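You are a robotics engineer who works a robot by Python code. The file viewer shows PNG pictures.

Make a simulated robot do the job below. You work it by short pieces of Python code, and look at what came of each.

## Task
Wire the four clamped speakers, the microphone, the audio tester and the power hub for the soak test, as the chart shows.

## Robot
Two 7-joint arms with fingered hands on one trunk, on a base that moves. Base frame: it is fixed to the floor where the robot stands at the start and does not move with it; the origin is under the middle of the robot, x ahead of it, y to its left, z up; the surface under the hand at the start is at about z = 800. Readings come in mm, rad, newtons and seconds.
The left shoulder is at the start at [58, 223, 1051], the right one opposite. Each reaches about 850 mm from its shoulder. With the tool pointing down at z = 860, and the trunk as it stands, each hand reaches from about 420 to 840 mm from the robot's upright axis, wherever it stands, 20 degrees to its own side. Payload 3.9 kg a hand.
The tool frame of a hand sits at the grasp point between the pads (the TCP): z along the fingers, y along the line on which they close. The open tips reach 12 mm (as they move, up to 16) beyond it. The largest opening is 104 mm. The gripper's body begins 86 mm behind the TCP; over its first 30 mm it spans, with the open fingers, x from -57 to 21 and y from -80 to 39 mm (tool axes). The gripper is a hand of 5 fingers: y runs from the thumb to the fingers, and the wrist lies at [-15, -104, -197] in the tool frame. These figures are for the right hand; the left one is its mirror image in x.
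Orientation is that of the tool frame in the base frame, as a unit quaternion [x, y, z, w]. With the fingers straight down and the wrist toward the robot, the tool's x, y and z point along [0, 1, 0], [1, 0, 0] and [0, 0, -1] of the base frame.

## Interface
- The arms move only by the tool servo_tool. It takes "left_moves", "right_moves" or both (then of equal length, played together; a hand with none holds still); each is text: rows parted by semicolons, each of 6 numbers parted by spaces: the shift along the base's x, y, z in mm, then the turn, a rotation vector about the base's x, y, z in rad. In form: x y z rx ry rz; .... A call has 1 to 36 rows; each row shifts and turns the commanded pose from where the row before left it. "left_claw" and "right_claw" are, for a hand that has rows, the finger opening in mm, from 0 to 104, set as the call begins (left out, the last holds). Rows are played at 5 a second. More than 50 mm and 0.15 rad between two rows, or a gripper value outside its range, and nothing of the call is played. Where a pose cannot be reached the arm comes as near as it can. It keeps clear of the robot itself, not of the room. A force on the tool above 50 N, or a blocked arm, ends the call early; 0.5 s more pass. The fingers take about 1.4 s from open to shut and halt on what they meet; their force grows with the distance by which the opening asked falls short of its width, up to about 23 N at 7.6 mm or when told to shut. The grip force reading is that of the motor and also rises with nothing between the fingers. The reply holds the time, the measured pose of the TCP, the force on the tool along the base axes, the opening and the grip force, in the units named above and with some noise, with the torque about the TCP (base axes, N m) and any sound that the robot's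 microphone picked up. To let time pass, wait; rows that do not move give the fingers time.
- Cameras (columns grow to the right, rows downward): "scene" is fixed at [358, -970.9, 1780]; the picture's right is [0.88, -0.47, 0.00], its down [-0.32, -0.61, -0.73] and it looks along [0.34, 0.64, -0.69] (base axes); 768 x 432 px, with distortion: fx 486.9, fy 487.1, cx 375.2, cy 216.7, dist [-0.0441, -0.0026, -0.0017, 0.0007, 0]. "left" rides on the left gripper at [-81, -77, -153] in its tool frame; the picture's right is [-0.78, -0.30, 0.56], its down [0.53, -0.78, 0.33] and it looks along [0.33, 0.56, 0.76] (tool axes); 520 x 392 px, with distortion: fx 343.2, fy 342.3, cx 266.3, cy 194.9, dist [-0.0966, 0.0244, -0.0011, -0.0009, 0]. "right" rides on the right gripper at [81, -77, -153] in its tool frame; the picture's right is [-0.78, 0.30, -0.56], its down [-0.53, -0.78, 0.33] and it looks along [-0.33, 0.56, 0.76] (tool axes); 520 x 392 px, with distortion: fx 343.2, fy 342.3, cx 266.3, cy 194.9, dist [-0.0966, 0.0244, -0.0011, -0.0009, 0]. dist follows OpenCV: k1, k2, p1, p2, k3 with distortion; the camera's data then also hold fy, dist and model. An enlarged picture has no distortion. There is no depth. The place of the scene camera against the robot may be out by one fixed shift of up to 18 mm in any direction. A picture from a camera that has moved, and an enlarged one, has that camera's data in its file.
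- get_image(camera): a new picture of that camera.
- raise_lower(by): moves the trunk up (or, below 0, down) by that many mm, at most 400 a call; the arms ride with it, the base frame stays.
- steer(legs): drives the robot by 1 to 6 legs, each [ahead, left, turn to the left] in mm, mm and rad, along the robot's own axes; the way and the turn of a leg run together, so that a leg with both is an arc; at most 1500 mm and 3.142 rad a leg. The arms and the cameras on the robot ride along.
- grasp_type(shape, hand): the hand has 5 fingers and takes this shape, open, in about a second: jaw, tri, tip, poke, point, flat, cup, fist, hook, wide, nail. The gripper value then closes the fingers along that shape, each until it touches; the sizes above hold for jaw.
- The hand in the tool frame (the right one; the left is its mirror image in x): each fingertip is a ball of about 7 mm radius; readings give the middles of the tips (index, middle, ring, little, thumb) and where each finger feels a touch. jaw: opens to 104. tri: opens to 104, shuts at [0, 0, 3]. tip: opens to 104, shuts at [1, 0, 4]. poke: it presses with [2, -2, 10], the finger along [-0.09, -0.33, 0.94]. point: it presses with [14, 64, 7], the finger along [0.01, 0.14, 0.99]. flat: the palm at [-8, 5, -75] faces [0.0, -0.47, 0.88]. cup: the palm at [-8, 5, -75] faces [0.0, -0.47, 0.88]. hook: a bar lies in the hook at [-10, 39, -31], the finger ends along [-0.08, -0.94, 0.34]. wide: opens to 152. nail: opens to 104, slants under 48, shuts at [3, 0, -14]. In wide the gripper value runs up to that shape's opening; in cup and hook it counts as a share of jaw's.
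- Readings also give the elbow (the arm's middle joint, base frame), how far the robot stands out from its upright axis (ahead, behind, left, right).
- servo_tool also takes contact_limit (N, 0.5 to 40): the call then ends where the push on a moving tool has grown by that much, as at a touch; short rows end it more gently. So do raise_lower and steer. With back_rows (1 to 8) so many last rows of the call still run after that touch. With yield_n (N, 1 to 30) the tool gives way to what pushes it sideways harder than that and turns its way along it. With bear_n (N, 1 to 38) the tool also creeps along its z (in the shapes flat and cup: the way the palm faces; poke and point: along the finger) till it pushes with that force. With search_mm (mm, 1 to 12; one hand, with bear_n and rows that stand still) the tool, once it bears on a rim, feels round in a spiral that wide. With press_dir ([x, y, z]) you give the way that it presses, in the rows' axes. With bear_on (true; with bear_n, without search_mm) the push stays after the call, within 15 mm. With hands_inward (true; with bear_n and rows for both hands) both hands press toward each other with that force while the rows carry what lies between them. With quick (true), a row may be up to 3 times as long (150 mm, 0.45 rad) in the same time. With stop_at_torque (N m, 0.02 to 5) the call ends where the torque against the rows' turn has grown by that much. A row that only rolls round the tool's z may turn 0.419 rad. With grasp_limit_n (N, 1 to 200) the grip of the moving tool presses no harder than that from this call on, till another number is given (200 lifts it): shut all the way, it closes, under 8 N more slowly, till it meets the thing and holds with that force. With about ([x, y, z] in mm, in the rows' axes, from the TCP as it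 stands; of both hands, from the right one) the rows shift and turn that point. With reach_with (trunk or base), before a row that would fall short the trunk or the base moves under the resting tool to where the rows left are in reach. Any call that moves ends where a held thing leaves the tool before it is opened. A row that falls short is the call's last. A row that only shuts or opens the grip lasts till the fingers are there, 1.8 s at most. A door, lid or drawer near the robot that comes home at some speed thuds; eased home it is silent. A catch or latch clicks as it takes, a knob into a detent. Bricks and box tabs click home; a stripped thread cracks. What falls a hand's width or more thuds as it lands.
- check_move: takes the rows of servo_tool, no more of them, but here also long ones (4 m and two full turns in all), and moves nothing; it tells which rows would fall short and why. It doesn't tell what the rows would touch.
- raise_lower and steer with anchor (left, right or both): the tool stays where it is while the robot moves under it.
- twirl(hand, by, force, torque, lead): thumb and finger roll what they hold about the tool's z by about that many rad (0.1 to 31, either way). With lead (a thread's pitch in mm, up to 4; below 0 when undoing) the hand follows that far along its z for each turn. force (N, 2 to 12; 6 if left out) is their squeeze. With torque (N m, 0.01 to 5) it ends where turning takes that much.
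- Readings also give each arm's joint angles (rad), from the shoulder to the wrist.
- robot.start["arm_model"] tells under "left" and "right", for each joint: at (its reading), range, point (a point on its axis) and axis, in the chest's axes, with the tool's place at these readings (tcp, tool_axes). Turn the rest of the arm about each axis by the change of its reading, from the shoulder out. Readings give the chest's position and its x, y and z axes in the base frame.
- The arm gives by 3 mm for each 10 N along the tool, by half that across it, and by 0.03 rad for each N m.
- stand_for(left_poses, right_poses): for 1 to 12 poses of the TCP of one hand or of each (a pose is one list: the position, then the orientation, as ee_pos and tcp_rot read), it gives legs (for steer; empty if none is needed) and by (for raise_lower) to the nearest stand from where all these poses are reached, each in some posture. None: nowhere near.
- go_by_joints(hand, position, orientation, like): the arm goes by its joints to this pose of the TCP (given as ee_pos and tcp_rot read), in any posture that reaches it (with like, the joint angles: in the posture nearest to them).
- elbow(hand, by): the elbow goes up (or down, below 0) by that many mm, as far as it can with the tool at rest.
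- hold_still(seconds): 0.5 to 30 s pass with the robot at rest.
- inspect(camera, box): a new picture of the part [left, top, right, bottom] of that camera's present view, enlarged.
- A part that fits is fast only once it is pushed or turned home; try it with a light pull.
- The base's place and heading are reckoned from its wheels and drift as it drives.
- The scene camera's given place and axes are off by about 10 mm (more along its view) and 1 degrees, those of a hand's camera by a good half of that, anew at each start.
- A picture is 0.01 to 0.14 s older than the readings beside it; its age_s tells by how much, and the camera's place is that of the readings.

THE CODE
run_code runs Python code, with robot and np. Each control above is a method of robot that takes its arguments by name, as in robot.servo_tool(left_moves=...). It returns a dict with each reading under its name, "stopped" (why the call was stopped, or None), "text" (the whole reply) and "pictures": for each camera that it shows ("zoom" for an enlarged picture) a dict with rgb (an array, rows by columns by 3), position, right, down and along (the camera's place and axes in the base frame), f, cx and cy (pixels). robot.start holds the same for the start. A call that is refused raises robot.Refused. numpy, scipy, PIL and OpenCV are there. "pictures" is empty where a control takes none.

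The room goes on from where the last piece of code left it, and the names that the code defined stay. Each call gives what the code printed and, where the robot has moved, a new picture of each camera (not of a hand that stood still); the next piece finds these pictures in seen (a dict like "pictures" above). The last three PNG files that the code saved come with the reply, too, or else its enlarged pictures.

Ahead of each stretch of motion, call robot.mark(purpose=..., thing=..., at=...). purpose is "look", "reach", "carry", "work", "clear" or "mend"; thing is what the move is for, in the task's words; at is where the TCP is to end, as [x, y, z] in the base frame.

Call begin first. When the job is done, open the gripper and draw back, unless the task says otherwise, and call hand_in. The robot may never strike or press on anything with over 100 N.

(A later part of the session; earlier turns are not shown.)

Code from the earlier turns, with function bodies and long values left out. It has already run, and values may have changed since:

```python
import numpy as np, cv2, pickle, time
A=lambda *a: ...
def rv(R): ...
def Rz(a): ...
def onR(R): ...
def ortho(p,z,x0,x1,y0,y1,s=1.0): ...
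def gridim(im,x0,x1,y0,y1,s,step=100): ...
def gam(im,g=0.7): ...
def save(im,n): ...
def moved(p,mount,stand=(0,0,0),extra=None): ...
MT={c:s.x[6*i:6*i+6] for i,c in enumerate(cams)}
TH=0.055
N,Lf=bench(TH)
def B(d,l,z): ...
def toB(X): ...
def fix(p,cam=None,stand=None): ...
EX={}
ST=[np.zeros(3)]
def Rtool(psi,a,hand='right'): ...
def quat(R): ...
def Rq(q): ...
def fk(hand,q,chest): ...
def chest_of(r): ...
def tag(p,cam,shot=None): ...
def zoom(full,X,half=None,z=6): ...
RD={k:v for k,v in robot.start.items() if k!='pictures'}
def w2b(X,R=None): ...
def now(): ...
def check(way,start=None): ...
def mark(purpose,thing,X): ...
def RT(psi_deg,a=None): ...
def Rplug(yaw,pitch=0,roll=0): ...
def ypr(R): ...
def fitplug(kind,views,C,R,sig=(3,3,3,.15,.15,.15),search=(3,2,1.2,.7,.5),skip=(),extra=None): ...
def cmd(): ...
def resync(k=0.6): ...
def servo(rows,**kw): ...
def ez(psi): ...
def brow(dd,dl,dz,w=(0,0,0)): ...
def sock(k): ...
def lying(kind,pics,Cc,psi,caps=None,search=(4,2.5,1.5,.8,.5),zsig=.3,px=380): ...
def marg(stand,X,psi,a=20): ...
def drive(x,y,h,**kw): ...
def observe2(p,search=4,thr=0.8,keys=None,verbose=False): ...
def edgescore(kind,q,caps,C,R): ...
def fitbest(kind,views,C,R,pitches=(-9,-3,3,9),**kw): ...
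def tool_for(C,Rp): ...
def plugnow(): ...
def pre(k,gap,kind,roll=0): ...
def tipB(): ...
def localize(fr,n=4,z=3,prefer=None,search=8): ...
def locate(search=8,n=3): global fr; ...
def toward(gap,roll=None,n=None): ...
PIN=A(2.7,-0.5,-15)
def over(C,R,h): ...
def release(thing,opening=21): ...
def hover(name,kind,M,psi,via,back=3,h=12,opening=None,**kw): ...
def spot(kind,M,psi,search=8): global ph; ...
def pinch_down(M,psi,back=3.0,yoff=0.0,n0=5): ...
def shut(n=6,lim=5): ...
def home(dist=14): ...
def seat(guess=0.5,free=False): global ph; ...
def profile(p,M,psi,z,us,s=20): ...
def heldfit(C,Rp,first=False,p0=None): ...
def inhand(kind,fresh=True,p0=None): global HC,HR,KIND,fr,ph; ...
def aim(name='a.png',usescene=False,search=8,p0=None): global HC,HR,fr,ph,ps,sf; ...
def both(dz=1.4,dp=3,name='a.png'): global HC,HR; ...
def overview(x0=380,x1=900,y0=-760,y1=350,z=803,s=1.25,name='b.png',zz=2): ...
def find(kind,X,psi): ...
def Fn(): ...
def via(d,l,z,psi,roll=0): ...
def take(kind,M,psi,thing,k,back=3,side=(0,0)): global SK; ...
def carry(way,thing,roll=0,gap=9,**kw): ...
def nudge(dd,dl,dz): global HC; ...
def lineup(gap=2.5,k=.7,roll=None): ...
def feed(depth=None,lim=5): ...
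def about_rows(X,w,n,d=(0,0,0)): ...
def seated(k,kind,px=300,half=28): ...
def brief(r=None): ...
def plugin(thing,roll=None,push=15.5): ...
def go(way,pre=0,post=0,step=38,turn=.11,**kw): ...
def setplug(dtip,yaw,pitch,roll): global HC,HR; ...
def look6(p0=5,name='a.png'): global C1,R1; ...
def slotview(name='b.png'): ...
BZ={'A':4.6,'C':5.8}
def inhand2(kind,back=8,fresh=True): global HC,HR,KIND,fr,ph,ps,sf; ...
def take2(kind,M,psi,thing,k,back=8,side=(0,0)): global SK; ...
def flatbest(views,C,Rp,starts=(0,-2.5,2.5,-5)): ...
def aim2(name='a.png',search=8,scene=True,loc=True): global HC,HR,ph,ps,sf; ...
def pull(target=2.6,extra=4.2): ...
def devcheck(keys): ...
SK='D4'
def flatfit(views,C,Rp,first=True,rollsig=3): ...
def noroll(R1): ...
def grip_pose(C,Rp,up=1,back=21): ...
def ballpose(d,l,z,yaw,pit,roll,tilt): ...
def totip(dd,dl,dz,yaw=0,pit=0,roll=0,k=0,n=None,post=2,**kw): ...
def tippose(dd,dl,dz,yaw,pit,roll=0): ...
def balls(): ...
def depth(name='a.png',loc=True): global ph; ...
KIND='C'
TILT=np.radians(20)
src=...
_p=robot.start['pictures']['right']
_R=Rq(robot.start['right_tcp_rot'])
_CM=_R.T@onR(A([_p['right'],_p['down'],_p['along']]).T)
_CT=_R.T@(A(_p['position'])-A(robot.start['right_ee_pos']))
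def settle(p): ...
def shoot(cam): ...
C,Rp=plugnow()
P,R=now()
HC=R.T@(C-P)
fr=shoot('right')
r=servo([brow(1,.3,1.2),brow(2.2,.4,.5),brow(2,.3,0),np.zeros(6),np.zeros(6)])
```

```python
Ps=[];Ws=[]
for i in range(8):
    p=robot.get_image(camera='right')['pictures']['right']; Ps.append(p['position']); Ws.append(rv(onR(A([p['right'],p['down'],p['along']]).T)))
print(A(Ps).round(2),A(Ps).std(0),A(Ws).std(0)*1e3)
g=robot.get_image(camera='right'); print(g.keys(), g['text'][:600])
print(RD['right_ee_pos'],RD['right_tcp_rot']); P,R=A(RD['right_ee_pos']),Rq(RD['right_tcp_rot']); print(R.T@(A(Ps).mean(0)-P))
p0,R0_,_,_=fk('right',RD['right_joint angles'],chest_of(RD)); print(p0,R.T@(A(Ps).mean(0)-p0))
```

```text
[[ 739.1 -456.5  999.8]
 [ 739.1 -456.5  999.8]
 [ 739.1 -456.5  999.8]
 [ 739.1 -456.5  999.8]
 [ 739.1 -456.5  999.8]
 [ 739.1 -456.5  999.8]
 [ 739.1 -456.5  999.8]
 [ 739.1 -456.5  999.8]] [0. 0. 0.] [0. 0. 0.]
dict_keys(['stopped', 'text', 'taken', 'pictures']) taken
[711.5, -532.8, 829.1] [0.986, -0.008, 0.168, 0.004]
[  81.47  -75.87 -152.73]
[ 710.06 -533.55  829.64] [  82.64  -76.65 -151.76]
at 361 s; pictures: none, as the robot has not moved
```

```python
src='''
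def _cR(p): return onR(A([p['right'],p['down'],p['along']]).T)
_CT=A(81.4,-76.5,-152.9)
_locate0=locate
def locate(search=8,n=3):
    _locate0(search,n)
    if fr['shot'] in EX:
        q0=moved(fr,MT['right'],ST[-1]); q1=fix(fr); Q=_cR(q1)@_cR(q0).T; P,R=now()
        Pb,Rb=w2b(q1['position']+Q@(P-q0['position']),Q@R); RD['right_ee_pos']=Pb.round(2).tolist(); RD['right_tcp_rot']=quat(Rb).tolist()
BM=A(3,-1.5,-14.3)
def _flatfit0(views,C,Rp,first=True,rollsig=3):
    P,R=now(); bm=P+R@BM; Rn=R@Rtool(0,TILT).T; r0=ypr(Rn.T@Rp)[2]
    def mk(rs,r0):
        def ex(C,Rp):
            b=Rp.T@(bm-C); a=ypr(Rn.T@Rp); return [b[1]/1.2,(b[2]-BZ[KIND])/.6,a[1]/3,(a[2]-r0)/rs]
        return ex
    C1,R1,inf=fitplug(KIND,views,C,Rp,sig=(5,4,4,.2,.2,.2),search=((3,) if first else ())+(2,1.2,.7),extra=mk(.3,r0),skip=[(i,'edge') for i in range(2)])
    C1,R1,inf=fitplug(KIND,views,C1,R1,sig=(5,4,4,.2,.2,.2),search=(.8,.6,.5),extra=mk(rollsig,r0))
    return C1,R1,inf,R1.T@(bm-C1)
'''
open('lib11.py','a').write(src); exec(src)
_R=Rq(RD['right_tcp_rot']); _CM2=_R.T@_cR(p); print(rv(_CM2@_CM.T)*1e3); _CM=onR(_CM+_CM2)
pull(extra=3); save(seat(0),'a.png')
```

```text
[0.91 0.65 0.2 ]
t 362.5  tcpB [ 686.2 -556.7  831.1] F [3.79, 0.13, 0.46] w 0.3 gf 22.6 touch {0: [4.4, 1.5, -8.4], 4: [5.3, -7.3, -10.0]}
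   pull 3.8 N
   settled by [-1.5 -0.6 -2.3]
 landmarks ['dsc4', 'k4', 'l4', 'sp4'] (0.33, []) ex [-0.4 -0.  -0.4 -0.7 -0.6 -0.8] st [-5.06 -0.11 16.2 ]
 seat [-2.3   0.14 -0.07] [-0.05  0.21  0.  ] [(2.93, -2.3), (2.72, 0.2)]
at 363 s; pictures: scene, left, a.png
```

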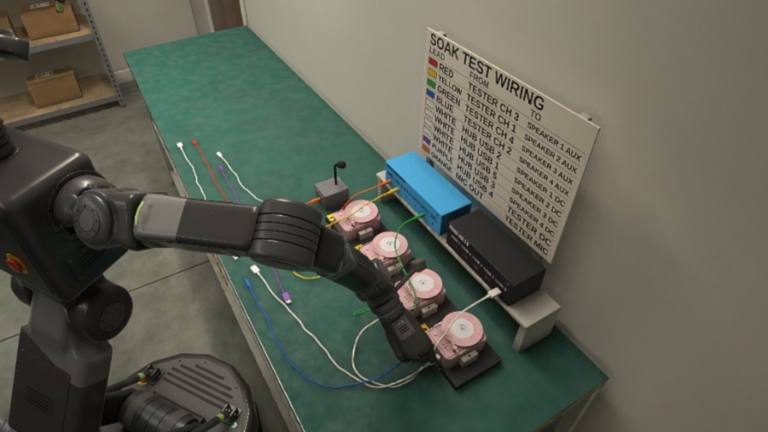

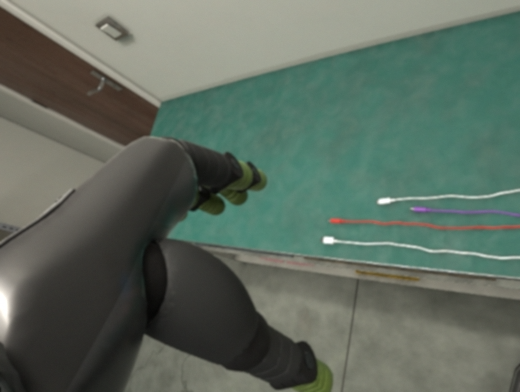

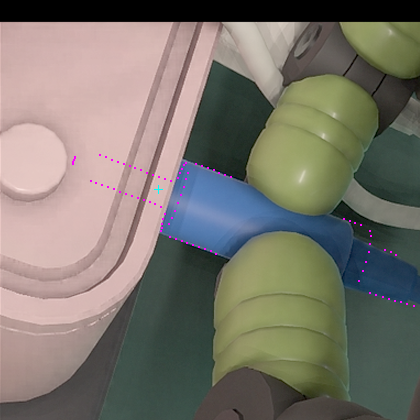

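```python
M,psi,im=find('A',(499,-216),-89); 
sf=shoot('scene'); im2=ortho(fix(zoom(sf,A(490,-170,803),z=5)),803,400,600,-320,-20,2.6); gridim(gam(im2,.8),400,600,-320,-20,2.6,20).save('a.png')
import itertools
print(marg((82,-75,.65),A(499,-216,795),-89))
```

```text
lying A mid [ 499.31 -213.88  802.31] B [ 487.94 -238.68  802.31] ypr [-90.52   6.2    2.84] {'sd': array([0.12, 0.32, 0.3 , 0.98, 0.68, 0.34]), 'n': array([128]), 'med': 1.41}
0.4436128753525592
at 363 s; pictures: a.png
```

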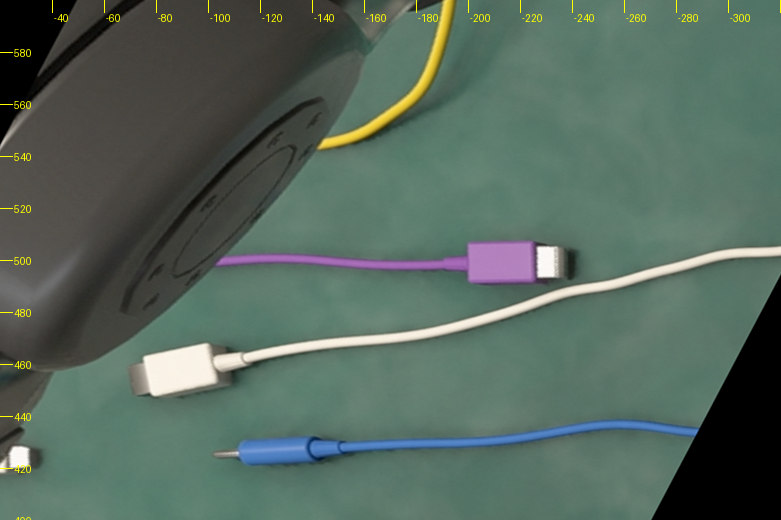

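```python
T={'W3A':(A(457,-96,795),97,20),'blueL':(A(426,-130,795),92,20),'barrel':(A(502,-105,795),90,20),'W1C':(A(575,-135,795),92,6),'W1A':(A(587,-110,795),-95,20),
   'U3':(B(858,-481,920),3,20),'U1':(B(858,-401,920),3,20),'D2':(B(686,-287,828),-3,6),'TDC':(B(858,-311,920),3,20),'CH2':(B(858,-191,920),3,20),'far':(A(540,-690,850),-80,20)}
for y in (-230,-280,-330,-380):
    for h in (.3,.5,.7,.9):
        st=(78-.053*y,y,h); print(y,h,{k:round(float(marg(st,*v)),2) for k,v in T.items()})
```

```text
-230 0.3 {'W3A': 0.02, 'blueL': 0.0, 'barrel': 0.08, 'W1C': 0.31, 'W1A': -1.0, 'U3': -1.0, 'U1': -1.0, 'D2': 0.33, 'TDC': -1.0, 'CH2': -1.0, 'far': 0.2}
-230 0.5 {'W3A': -1.0, 'blueL': -1.0, 'barrel': 0.03, 'W1C': 0.25, 'W1A': -1.0, 'U3': 0.61, 'U1': 0.56, 'D2': 0.33, 'TDC': -1.0, 'CH2': -1.0, 'far': 0.26}
-230 0.7 {'W3A': -1.0, 'blueL': -1.0, 'barrel': -1.0, 'W1C': 0.18, 'W1A': 0.24, 'U3': 0.53, 'U1': 0.48, 'D2': 0.32, 'TDC': 0.45, 'CH2': -1.0, 'far': 0.63}
-230 0.9 {'W3A': -1.0, 'blueL': -1.0, 'barrel': -1.0, 'W1C': 0.1, 'W1A': 0.38, 'U3': 0.49, 'U1': 0.42, 'D2': 0.29, 'TDC': 0.38, 'CH2': 0.37, 'far': 0.62}
-280 0.3 {'W3A': 0.11, 'blueL': 0.11, 'barrel': 0.17, 'W1C': 0.38, 'W1A': -1.0, 'U3': -1.0, 'U1': -1.0, 'D2': -1.0, 'TDC': -1.0, 'CH2': -1.0, 'far': 0.2}
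-280 0.5 {'W3A': 0.09, 'blueL': 0.11, 'barrel': 0.14, 'W1C': 0.34, 'W1A': -1.0, 'U3': 0.57, 'U1': 0.36, 'D2': 0.3, 'TDC': -1.0, 'CH2': -1.0, 'far': 0.22}
-280 0.7 {'W3A': 0.05, 'blueL': 0.09, 'barrel': 0.09, 'W1C': 0.28, 'W1A': -1.0, 'U3': 0.5, 'U1': 0.46, 'D2': 0.31, 'TDC': 0.44, 'CH2': -1.0, 'far': 0.55}
-280 0.9 {'W3A': 0.0, 'blueL': 0.07, 'barrel': 0.03, 'W1C': 0.21, 'W1A': 0.32, 'U3': 0.44, 'U1': 0.39, 'D2': 0.29, 'TDC': 0.37, 'CH2': 0.29, 'far': 0.62}
-330 0.3 {'W3A': 0.19, 'blueL': 0.19, 'barrel': 0.24, 'W1C': 0.43, 'W1A': -1.0, 'U3': -1.0, 'U1': -1.0, 'D2': -1.0, 'TDC': -1.0, 'CH2': -1.0, 'far': 0.21}
-330 0.5 {'W3A': 0.18, 'blueL': 0.2, 'barrel': 0.23, 'W1C': 0.41, 'W1A': -1.0, 'U3': 0.52, 'U1': -1.0, 'D2': 0.28, 'TDC': -1.0, 'CH2': -1.0, 'far': 0.21}
-330 0.7 {'W3A': 0.16, 'blueL': 0.2, 'barrel': 0.19, 'W1C': 0.37, 'W1A': -1.0, 'U3': 0.47, 'U1': 0.44, 'D2': 0.29, 'TDC': -1.0, 'CH2': -1.0, 'far': 0.45}
-330 0.9 {'W3A': 0.12, 'blueL': 0.19, 'barrel': 0.14, 'W1C': 0.3, 'W1A': -1.0, 'U3': 0.4, 'U1': 0.38, 'D2': 0.29, 'TDC': 0.37, 'CH2': -1.0, 'far': 0.64}
-380 0.3 {'W3A': 0.25, 'blueL': 0.25, 'barrel': 0.28, 'W1C': 0.28, 'W1A': -1.0, 'U3': -1.0, 'U1': -1.0, 'D2': -1.0, 'TDC': -1.0, 'CH2': -1.0, 'far': 0.23}
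-380 0.5 {'W3A': 0.26, 'blueL': 0.27, 'barrel': 0.3, 'W1C': 0.48, 'W1A': -1.0, 'U3': 0.1, 'U1': -1.0, 'D2': -1.0, 'TDC': -1.0, 'CH2': -1.0, 'far': 0.22}
-380 0.7 {'W3A': 0.24, 'blueL': 0.28, 'barrel': 0.28, 'W1C': 0.45, 'W1A': -1.0, 'U3': 0.45, 'U1': 0.44, 'D2': 0.26, 'TDC': -1.0, 'CH2': -1.0, 'far': 0.35}
-380 0.9 {'W3A': 0.22, 'blueL': 0.28, 'barrel': 0.24, 'W1C': 0.39, 'W1A': -1.0, 'U3': 0.39, 'U1': 0.37, 'D2': 0.28, 'TDC': 0.38, 'CH2': -1.0, 'far': 0.6}
at 363 s; pictures: none, as the robot has not moved
```

```python
for y in (-300,-320,-340,-365):
    for h in (.95,1.05,1.15):
        st=(78-.053*y,y,h); print(y,h,{k:round(float(marg(st,*v)),2) for k,v in T.items()})
print({k:v for k,v in RD.items() if k.startswith(('stands','robot','trunk','left_ee','left_elbow'))})
print({k:v for k,v in robot.start.items() if k.startswith(('stands','robot','trunk'))})
sf=shoot('scene'); im=ortho(fix(sf),280,-300,520,-480,330,.9); gridim(gam(im,.6),-300,520,-480,330,.9,50).save('a.png')
```

```text
-300 0.95 {'W3A': 0.03, 'blueL': 0.11, 'barrel': 0.06, 'W1C': 0.23, 'W1A': 0.33, 'U3': 0.41, 'U1': 0.37, 'D2': 0.29, 'TDC': 0.36, 'CH2': 0.28, 'far': 0.6}
-300 1.05 {'W3A': 0.0, 'blueL': 0.09, 'barrel': 0.02, 'W1C': 0.19, 'W1A': 0.39, 'U3': 0.43, 'U1': 0.34, 'D2': 0.28, 'TDC': 0.33, 'CH2': 0.34, 'far': 0.57}
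-300 1.15 {'W3A': -1.0, 'blueL': 0.07, 'barrel': -1.0, 'W1C': 0.15, 'W1A': 0.45, 'U3': 0.72, 'U1': 0.35, 'D2': 0.27, 'TDC': 0.29, 'CH2': 0.31, 'far': 0.59}
-320 0.95 {'W3A': 0.08, 'blueL': 0.16, 'barrel': 0.11, 'W1C': 0.27, 'W1A': 0.28, 'U3': 0.4, 'U1': 0.36, 'D2': 0.29, 'TDC': 0.36, 'CH2': -1.0, 'far': 0.6}
-320 1.05 {'W3A': 0.05, 'blueL': 0.14, 'barrel': 0.07, 'W1C': 0.23, 'W1A': 0.37, 'U3': 0.39, 'U1': 0.33, 'D2': 0.28, 'TDC': 0.33, 'CH2': 0.35, 'far': 0.57}
-320 1.15 {'W3A': 0.02, 'blueL': 0.12, 'barrel': 0.03, 'W1C': 0.19, 'W1A': 0.43, 'U3': 0.71, 'U1': 0.32, 'D2': 0.27, 'TDC': 0.29, 'CH2': 0.32, 'far': 0.58}
-340 0.95 {'W3A': 0.13, 'blueL': 0.2, 'barrel': 0.15, 'W1C': 0.31, 'W1A': -1.0, 'U3': 0.38, 'U1': 0.36, 'D2': 0.29, 'TDC': 0.36, 'CH2': -1.0, 'far': 0.62}
-340 1.05 {'W3A': 0.1, 'blueL': 0.18, 'barrel': 0.12, 'W1C': 0.27, 'W1A': 0.33, 'U3': 0.37, 'U1': 0.33, 'D2': 0.28, 'TDC': 0.33, 'CH2': 0.19, 'far': 0.57}
-340 1.15 {'W3A': 0.06, 'blueL': 0.16, 'barrel': 0.08, 'W1C': 0.23, 'W1A': 0.4, 'U3': 0.58, 'U1': 0.3, 'D2': 0.27, 'TDC': 0.3, 'CH2': 0.33, 'far': 0.56}
-365 0.95 {'W3A': 0.18, 'blueL': 0.25, 'barrel': 0.2, 'W1C': 0.35, 'W1A': -1.0, 'U3': 0.37, 'U1': 0.36, 'D2': 0.29, 'TDC': 0.36, 'CH2': -1.0, 'far': 0.6}
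-365 1.05 {'W3A': 0.15, 'blueL': 0.23, 'barrel': 0.17, 'W1C': 0.32, 'W1A': 0.23, 'U3': 0.34, 'U1': 0.33, 'D2': 0.28, 'TDC': 0.33, 'CH2': -1.0, 'far': 0.58}
-365 1.15 {'W3A': 0.12, 'blueL': 0.21, 'barrel': 0.14, 'W1C': 0.28, 'W1A': 0.35, 'U3': 0.39, 'U1': 0.29, 'D2': 0.28, 'TDC': 0.3, 'CH2': 0.34, 'far': 0.55}
{'left_ee_pos': [289.1, 306.4, 1405.7], 'left_elbow': [15.8, 381.6, 1392.7], 'trunk travel left (down, up)': [-331.0, 60.0], 'robot x, y, heading': [82.9, -79.7, 0.64], 'stands out': [470.0, 348.0, 485.0, 777.0]}
{'trunk travel left (down, up)': [-175.0, 216.0], 'robot x, y, heading': [-4.4, -3.5, 0.002], 'stands out': [626.0, 424.0, 494.0, 426.0]}
at 363 s; pictures: a.png
```

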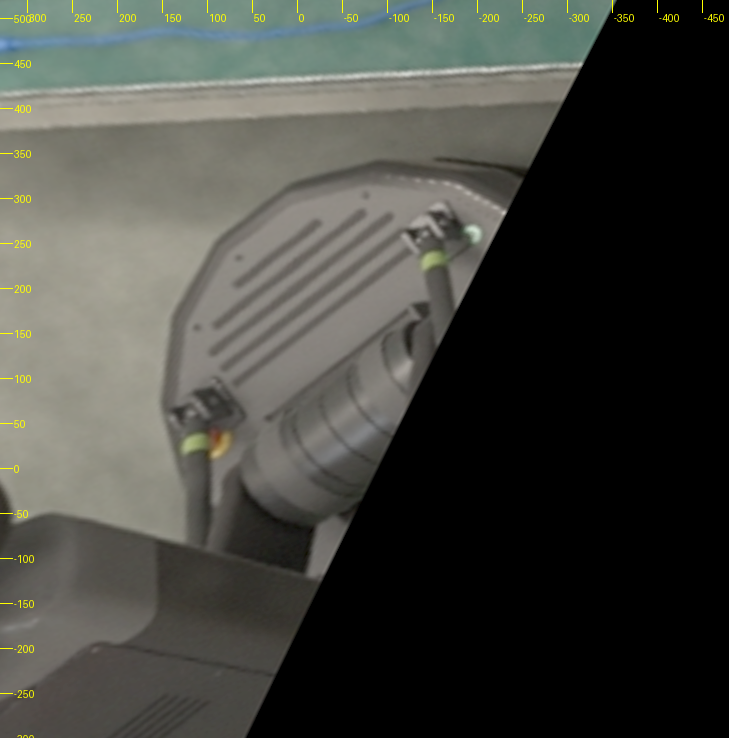

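```python
release('blue lead right plug',17)
M=A(499.3,-213,803.8); psi=-90
hover('purple lead USB-A plug','A',M,psi,[(B(660,-545,880),RT(-3)),(B(560,-390,880),RT(-50))],back=8,h=11,opening=19.5)
M,psi=spot('A',M,psi)
save(np.hstack([seated('A4','jack'),seated('D4','C')]),'b.png')
im=ortho(fix(zoom(fr,M,z=2.5)),802,460,530,-260,-170,6); gridim(gam(im,.7),460,530,-260,-170,6,10).save('c.png')
```

```text
t 363.8  tcpB [ 682.9 -556.5  847.5] F [0.3, 0.4, -0.1] w 19.0 gf 0.0 touch None
t 370.0  tcpB [ 486.4 -233.1  806.2] F [0.2, -0.3, -0.2] w 19.2 gf 0.0 touch None
   settled by [-1.1  0.1 -1.9]
 NO landmarks
lying A mid [ 497.68 -215.23  803.58] B [ 486.24 -239.95  803.58] ypr [-89.23   0.35  -3.3 ] {'sd': array([0.12, 0.08, 0.26, 0.57, 1.05, 0.43]), 'n': array([138]), 'med': 0.46}
A4 gap -0.6 [ 1.35 -0.31  0.  ] [-0.6, -0.1, 3.7]
D4 gap 0.9 [2.91 1.2  0.49] [0.9, 0.9, 6.6]
at 370 s; pictures: scene, right, a.png, b.png, c.png
```

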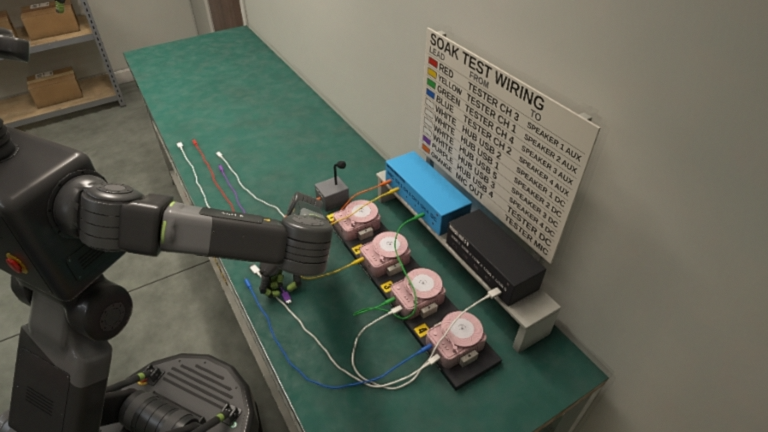

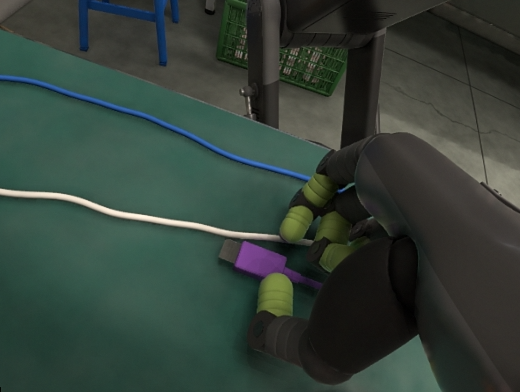

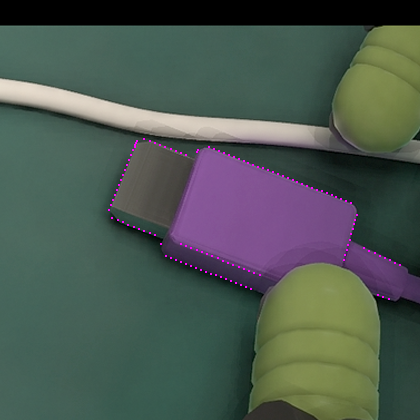

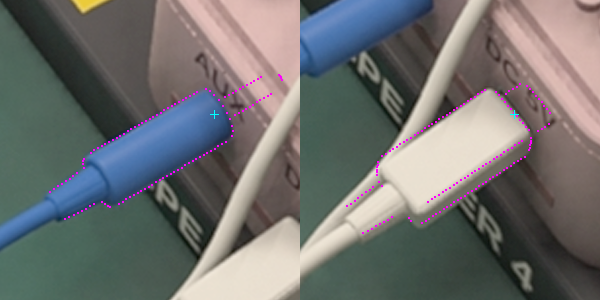

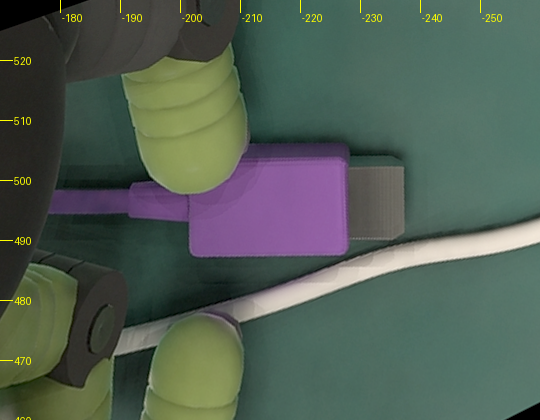

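```python
R=RT(psi); Cg=M-ez(psi)*8; P=now()[0]; resync(); Qs=Rz(ST[-1][2]).T
T1=over(Cg,R,5.5); T2=over(Cg-R[:,1]*7,R,4.5); w=Qs@rv(R@now()[1].T)
mark('reach','purple lead USB-A plug',over(Cg-R[:,1]*7,R,0))
r=servo([np.r_[Qs@(T1-P),w],np.r_[Qs@(T2-T1)/2,0,0,0],np.r_[Qs@(T2-T1)/2,0,0,0]])
fr=shoot('right'); ph=zoom(fr,M,z=3.3); M,psi2,im=lying('A',[ph],M-R[:,1]*4.5,psi,search=(4,2.5,1.5,.8,.5),px=420); save(im,'a.png'); print(psi2,R.T@(now()[0]+R@PIN-(M-ez(psi2)*8)))
```

```text
t 371.0  tcpB [ 494.4 -232.9  800.6] F [-0.7, 0.6, 0.0] w 19.0 gf 0.1 touch None
    off the command by [1.4  1.95 2.32] [ 0.62  0.9  -0.2 ]
   settled by [-0.2 -0.2 -3. ]
lying A mid [ 500.93 -214.59  803.28] B [ 489.53 -239.47  803.28] ypr [-89.86   0.26  -3.14] {'sd': array([0.13, 0.07, 0.25, 0.48, 1.  , 0.43]), 'n': array([172]), 'med': 0.49}
-89.86233928347637 [ 2.08 -4.83 -9.14]
at 371 s; pictures: scene, right, a.png
```

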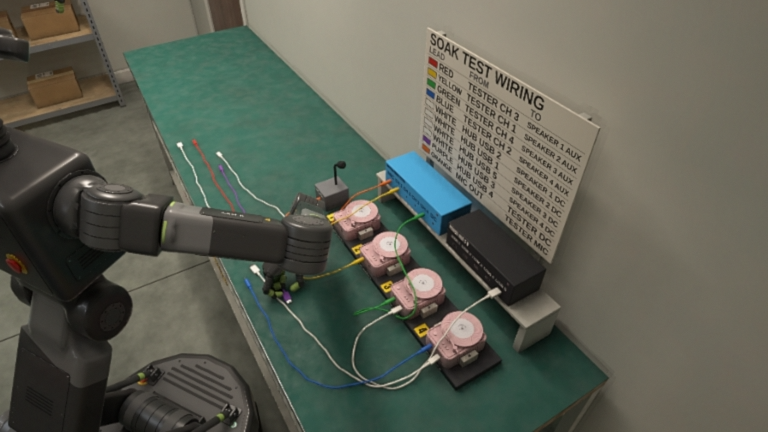

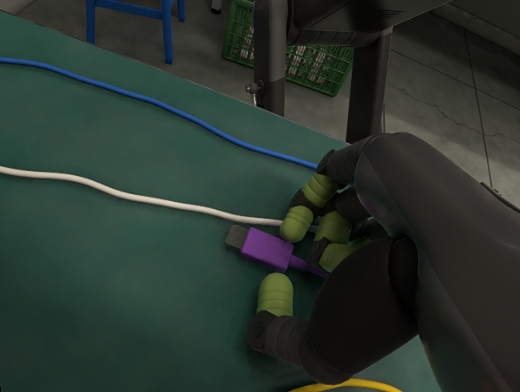

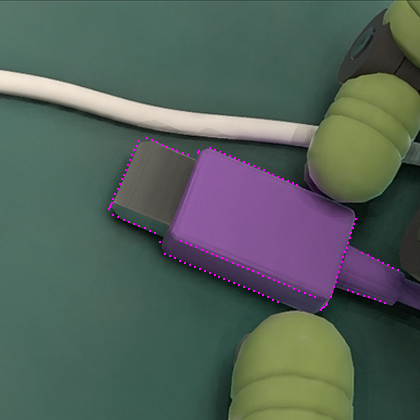

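```python
psi=psi2; pinch_down(M,psi,7.5,yoff=-4.3,n0=4); r=shut(7); SK='U4'
assert r['right_finger_force']>3 and r.get('right_touch'),'no hold'
mark('carry','purple lead USB-A plug',sock(SK)-N*40)
r=servo([brow(0,0,5),brow(1,-1,8),brow(2,-4,8),brow(3,-6,8)],right_claw=0,grasp_limit_n=9)
save(inhand2('A',7.5),'b.png')
```

```text
t 372.7  tcpB [ 492.7 -234.3  793.5] F [-0.29, -0.29, 0.51] w 19.1 gf 0.1 touch None
    pinch off target [-0.39  1.07  0.13]
t 375.3  tcpB [ 494.  -234.4  794.5] F [-1.41, 0.12, 3.1] w 12.3 gf 5.0 touch {0: [0.6, 8.8, -10.8], 4: [1.7, -8.7, -15.2]}
    [3.4, 12.9, -13.7] [1.8, -13.7, -15.6]
t 376.6  tcpB [ 497.8 -247.   821.8] F [-0.6, -0.2, -0.3] w 10.4 gf 9.6 touch {0: [1.3, 6.4, -9.9], 4: [0.6, -8.9, -12.0]}
    off the command by [-2.92 -1.64  0.16] [-1.4  -1.87 -2.55]
   settled by [ 1.4 -0.6 -1.7]
in hand [20.48 -1.9  -1.51] [0.8  0.25 1.81] balls [-20.33   1.51   4.33] [124] 0.38
at 377 s; pictures: scene, right, b.png
```

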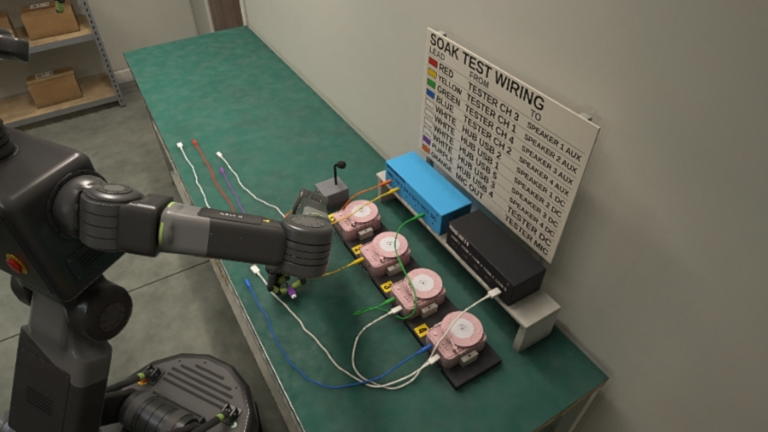

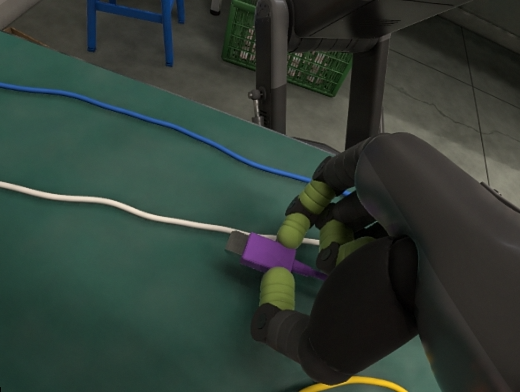

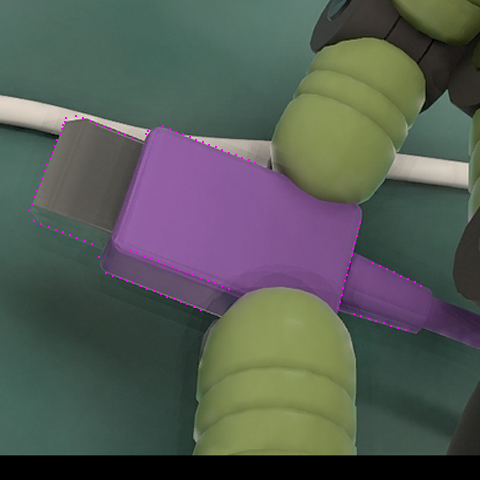

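```python
way=[via(497,-450,846,-88),via(512,-700,868,-68),via(640,-660,925,-10),via(770,-545,940,3),tool_for(sock(SK)-N*(9+9.5+14),Rplug(TH)),pre(SK,9,'A')]
t=check(way+[pre(SK,-22,KIND)],cmd()).split('\nright fingertips')[0]; assert t.startswith('every'),t
mark('carry','purple lead USB-A plug',way[-1][0]); r=go(way,step=40,turn=.11,post=2)
if not r['stopped']: aim2(scene=False); slotview()
```

```text
t 383.4  tcpB [ 833.5 -524.6  918. ] F [0.6, -0.06, -0.08] w 10.3 gf 8.4 touch {0: [0.9, 6.8, -10.3], 4: [1.2, -8.5, -12.2]}
    off the command by [-1.65 -2.4  -0.6 ] [ 0.61 -2.37 -5.09]
   settled by [-2.4 -0.7 -1.3]
 NO landmarks
 1 cam: tip [-13.37  -4.79  -0.17] ypr [-0.78  0.4   0.3 ] balls [-20.46   1.46   4.58] [125] 0.24
 in hand [20.79 -0.34 -3.15] [0.35 0.67 2.17] cmd-meas [4.08 3.05 1.92]
at 383 s; pictures: scene, right, a.png, b.png
```

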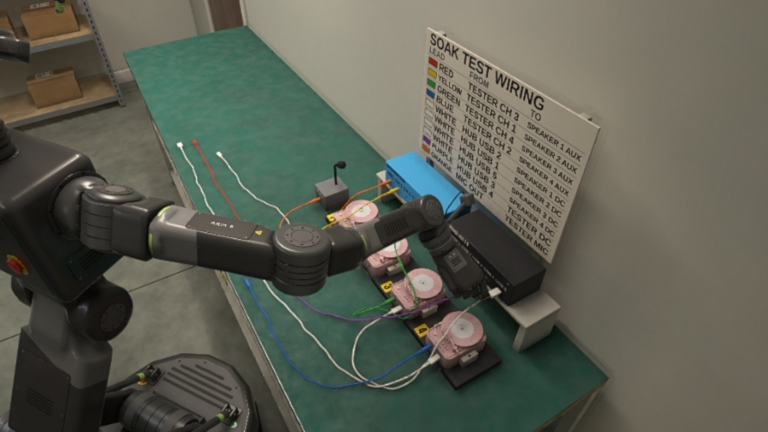

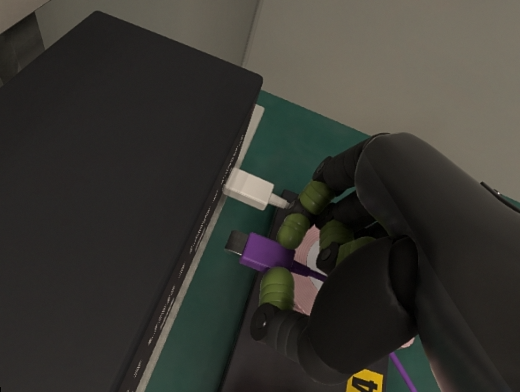

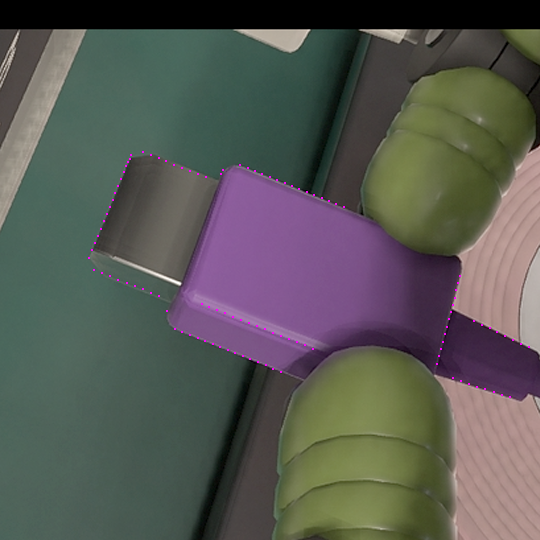

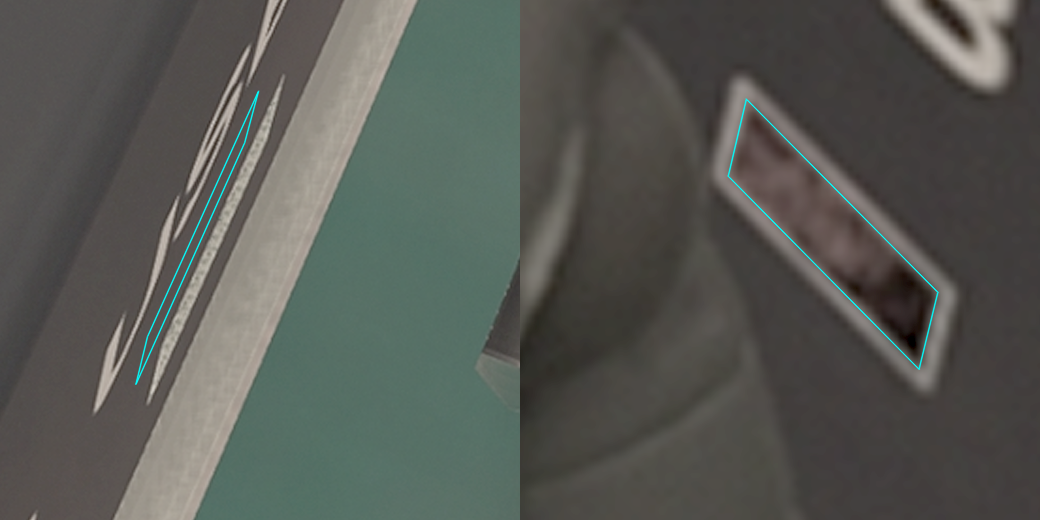

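```python
mark('work','purple lead USB-A plug into hub USB 4',pre(SK,-9.5,'A')[0])
resync(0); totip(-3.5,-.3,-.3,0,0,0); aim2(scene=False)
```

```text
t 384.5  tcpB [ 844.5 -518.4  919.1] F [0.25, 0.08, -0.15] w 10.3 gf 9.1 touch {0: [0.5, 7.0, -11.4], 4: [1.2, -9.1, -12.2]}
    off the command by [3.47 3.01 2.35] [-0.66 -1.78 -3.98]
   tip [0.06 2.48 2.1 ] cmd-meas [-3.57 -2.89 -2.35]
   settled by [-0.3 -1.1 -0.5]
 NO landmarks
 1 cam: tip [-0.17  1.37  1.58] ypr [-0.06  0.42  0.06] balls [-20.41   1.54   4.76] [127] 0.23
 in hand [20.76 -0.34 -3.12] [0.54 1.09 2.23] cmd-meas [-3.34 -1.76 -1.84]
at 385 s; pictures: scene, right, a.png
```

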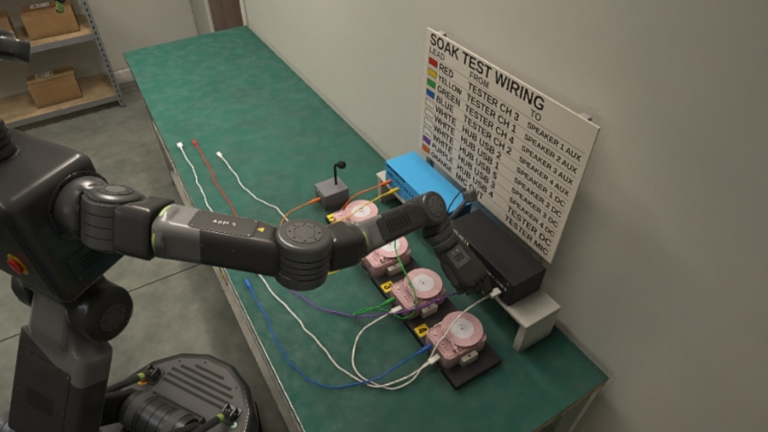

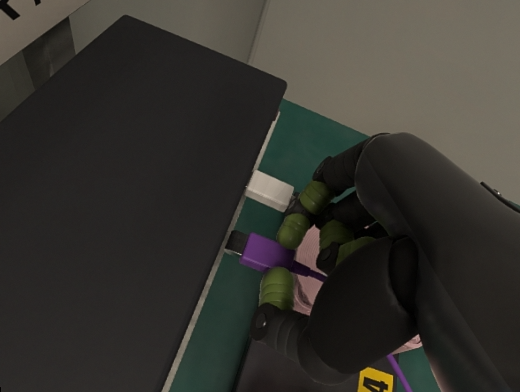

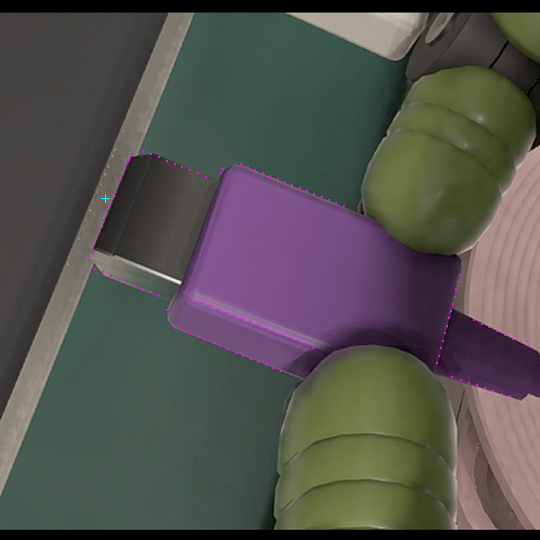

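```python
resync(0); r=servo([brow(-.4,-1.0,-1.1),brow(0,-.7,-.8),np.zeros(6)]+[brow(2,0,0)]*5,contact_limit=4)
aim2(scene=False)
```

```text
t 386.2 STOP stopped in row 6 (right hand): the force tcpB [ 844.  -521.3  915.4] F [-1.4, -0.4, 0.1] w 10.3 gf 9.3 touch {0: [0.8, 6.8, -10.5], 4: [1.1, -8.2, -10.3]}
   settled by [-0.9 -0.7 -1.3]
 NO landmarks
 1 cam: tip [-1.42 -0.82 -3.07] ypr [0.95 0.2  0.36] balls [-20.32   1.73   4.79] [127] 0.21
 in hand [20.61 -0.37 -3.02] [1.07 0.81 2.63] cmd-meas [0.85 0.7  1.3 ]
at 386 s; pictures: scene, right, a.png
```

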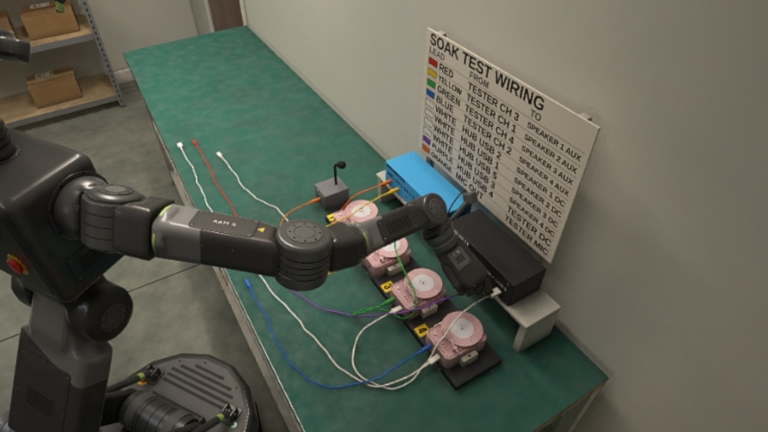

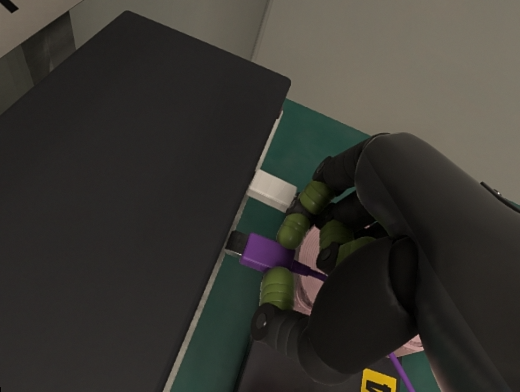

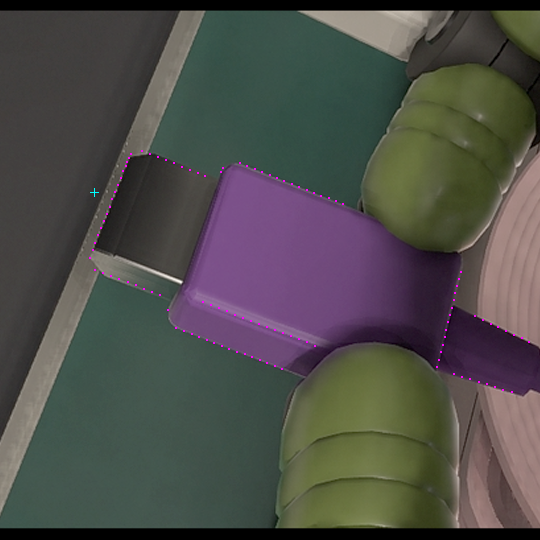

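```python
mark('mend','purple lead USB-A plug into hub USB 4',pre(SK,3,'A')[0])
resync(0); r=servo([brow(-3,.3,.8),brow(-3,.2,.6),brow(2,0,0),brow(1.5,0,0),np.zeros(6)])
aim2(scene=False)
```

```text
t 387.7  tcpB [ 841.8 -520.1  917.5] F [-0.4, 0.3, -0.7] w 10.5 gf 9.1 touch {0: [1.0, 7.5, -9.7], 4: [0.7, -8.5, -10.5]}
    off the command by [1.15 1.52 2.  ] [3.42 0.06 2.56]
   settled by [-0.3 -0.8 -0.8]
 NO landmarks
 1 cam: tip [-3.07  0.4  -0.61] ypr [ 0.96 -0.47  0.56] balls [-20.35   1.68   4.6 ] [127] 0.24
 in hand [20.58 -0.41 -3.  ] [1.05 0.19 2.74] cmd-meas [-0.87 -0.68 -1.21]
at 388 s; pictures: scene, a.png
```

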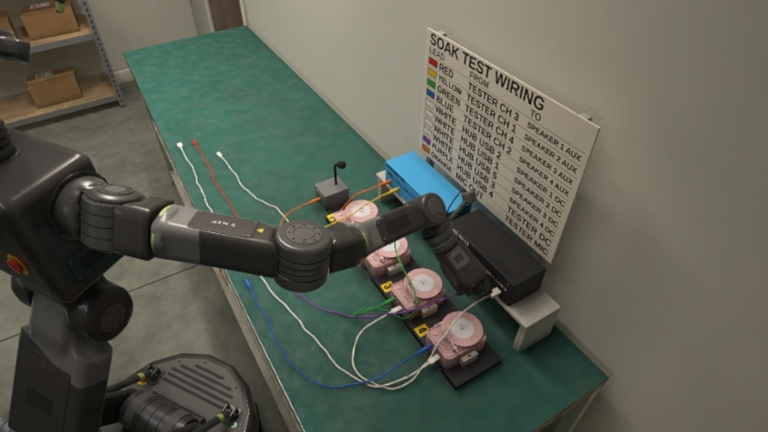

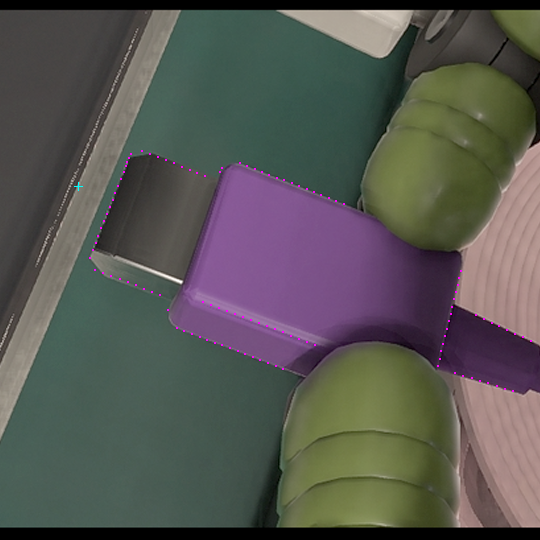

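```python
mark('work','purple lead USB-A plug into hub USB 4',pre(SK,-9.5,'A')[0])
r=servo([brow(2,-.3,.15),brow(2,-.1,0)]+[brow(2,0,0)]*4,contact_limit=4); aim2(scene=False); t=tipB()
if t[0]>2:
    d=9.5-t[0]+6.5; r=servo([brow(2,.4,0)]+[brow((d-2)/4,.75,0)]*4+[np.zeros(6)]*2,right_claw=0,grasp_limit_n=200); depth('b.png')
```

```text
t 389.4 STOP stopped in row 6 (right hand): the force tcpB [ 849.  -522.6  919.7] F [0.4, 1.0, 0.3] w 10.7 gf 8.7 touch {0: [1.0, 8.3, -10.8], 4: [0.1, -7.8, -11.0]}
   settled by [-0.3  0.2 -2.5]
 NO landmarks
 1 cam: tip [ 3.34 -0.21 -0.82] ypr [ 3.02 -1.92  0.51] balls [-19.63   1.79   4.55] [99] 0.23
 in hand [19.66 -1.02 -2.83] [ 3.21 -1.32  2.63] cmd-meas [ 0.28 -0.24  2.51]
t 390.9  tcpB [ 856.5 -522.4  920.3] F [-11.12, -1.6, 0.55] w 9.9 gf 23.2 touch {0: [0.6, 7.7, -8.9], 4: [-2.0, -8.8, -10.0]}
    heard: snap
    off the command by [-5.14 -3.33  0.6 ] [ 1.35 -0.14 -7.89]
   settled by [-0.9  1.9 -2.2]
 NO landmarks
 front [-1.3  1.  -0.3] ypr [ 3.3 -3.4 -0. ] balls [-18.8   1.9   5.7] [(3.2, -1.3), (3.2, -1.3), (2.9, -4.2), (2.8, -4.1)]
at 391 s; pictures: scene, right, a.png, b.png
```

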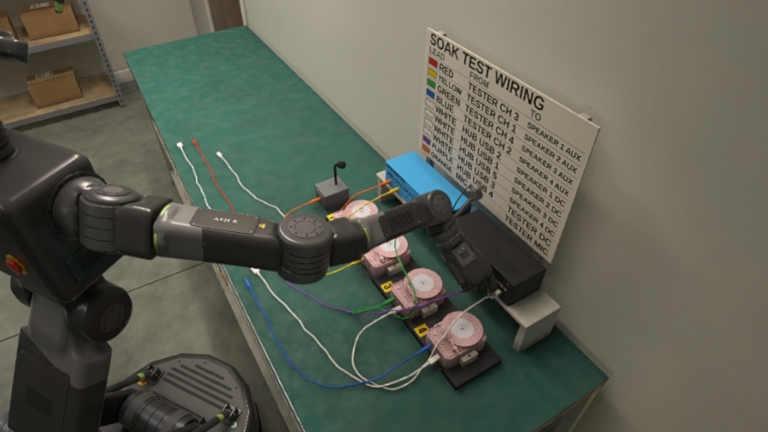

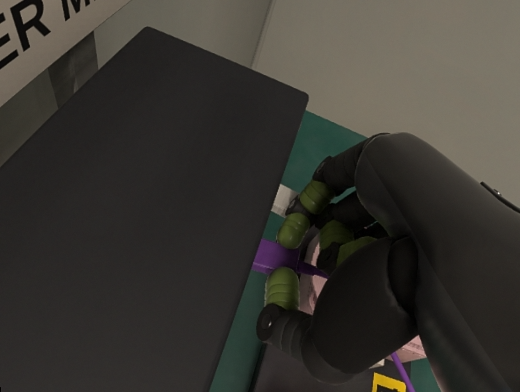

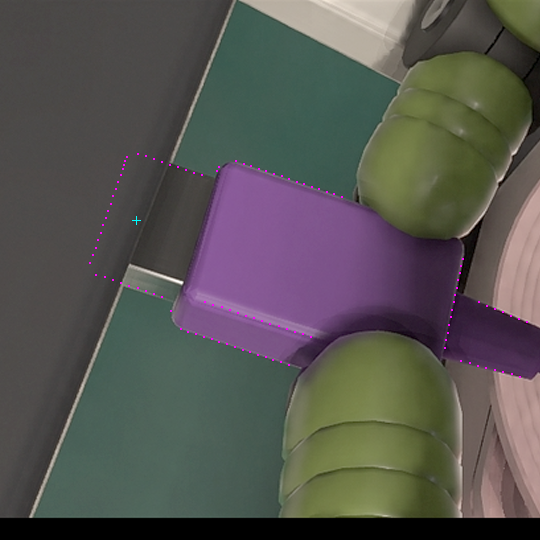

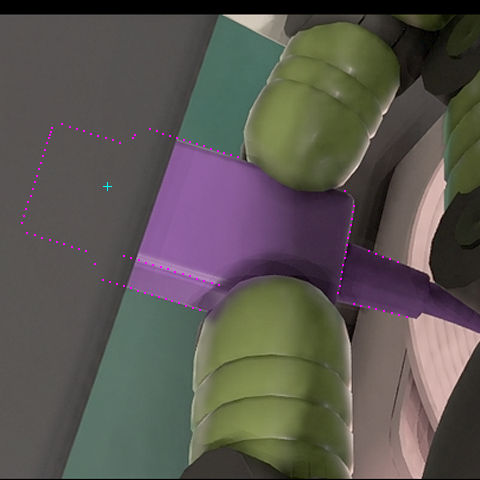

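```python
pull(extra=3.6); depth('a.png')
assert Fn()<-1.4
release('purple lead USB-A plug',21)
mark('reach','second white lead USB-A plug',A(560,-250,930))
go([(B(810,-510,962),RT(3)),(B(680,-400,960),RT(15,16)),(A(560,-240,935),RT(35,12))],post=0)
save(np.hstack([seated('U4','A'),seated('U5','A'),seated('D4','C')]),'b.png')
overview(380,900,-700,250,s=1.3,name='c.png',zz=2)
```

```text
t 392.2  tcpB [ 853.7 -518.4  918.1] F [5.65, -0.4, 0.99] w 9.3 gf 23.0 touch {0: [1.7, 7.1, -10.6], 4: [1.5, -8.7, -9.2]}
    off the command by [ 1.66  2.19 -0.82] [ 4.32 -1.93 -1.26]
   pull 5.6 N
   settled by [-0.3 -0.4 -2. ]
 NO landmarks
 front [-0.3  0.4 -0.2] ypr [-3.3  1.5 -0.6] balls [-21.1   3.6   3.6] [(2.8, -0.3), (2.8, -0.3), (2.5, -5.4), (2.4, -5.5)]
t 393.5  tcpB [ 849.4 -517.5  933.9] F [-0.4, -0.1, -1.3] w 21.2 gf 0.0 touch None
    off the command by [-0.14  2.98 -3.02] [ 4.32 -1.93 -1.26]
t 396.9  tcpB [ 548.1 -266.3  934.9] F [0.3, -0.1, 0.3] w 21.4 gf 0.0 touch None
U4 gap 0.2 [-4.55  1.19 -0.29] [0.2, 0.8, 6.8]
U5 gap 0.6 [1.88 3.1  0.3 ] [0.6, 0.7, 4.1]
D4 gap 0.9 [3.84 2.   0.26] [0.9, 0.9, 6.2]
at 397 s; pictures: scene, right, a.png, b.png, c.png
```

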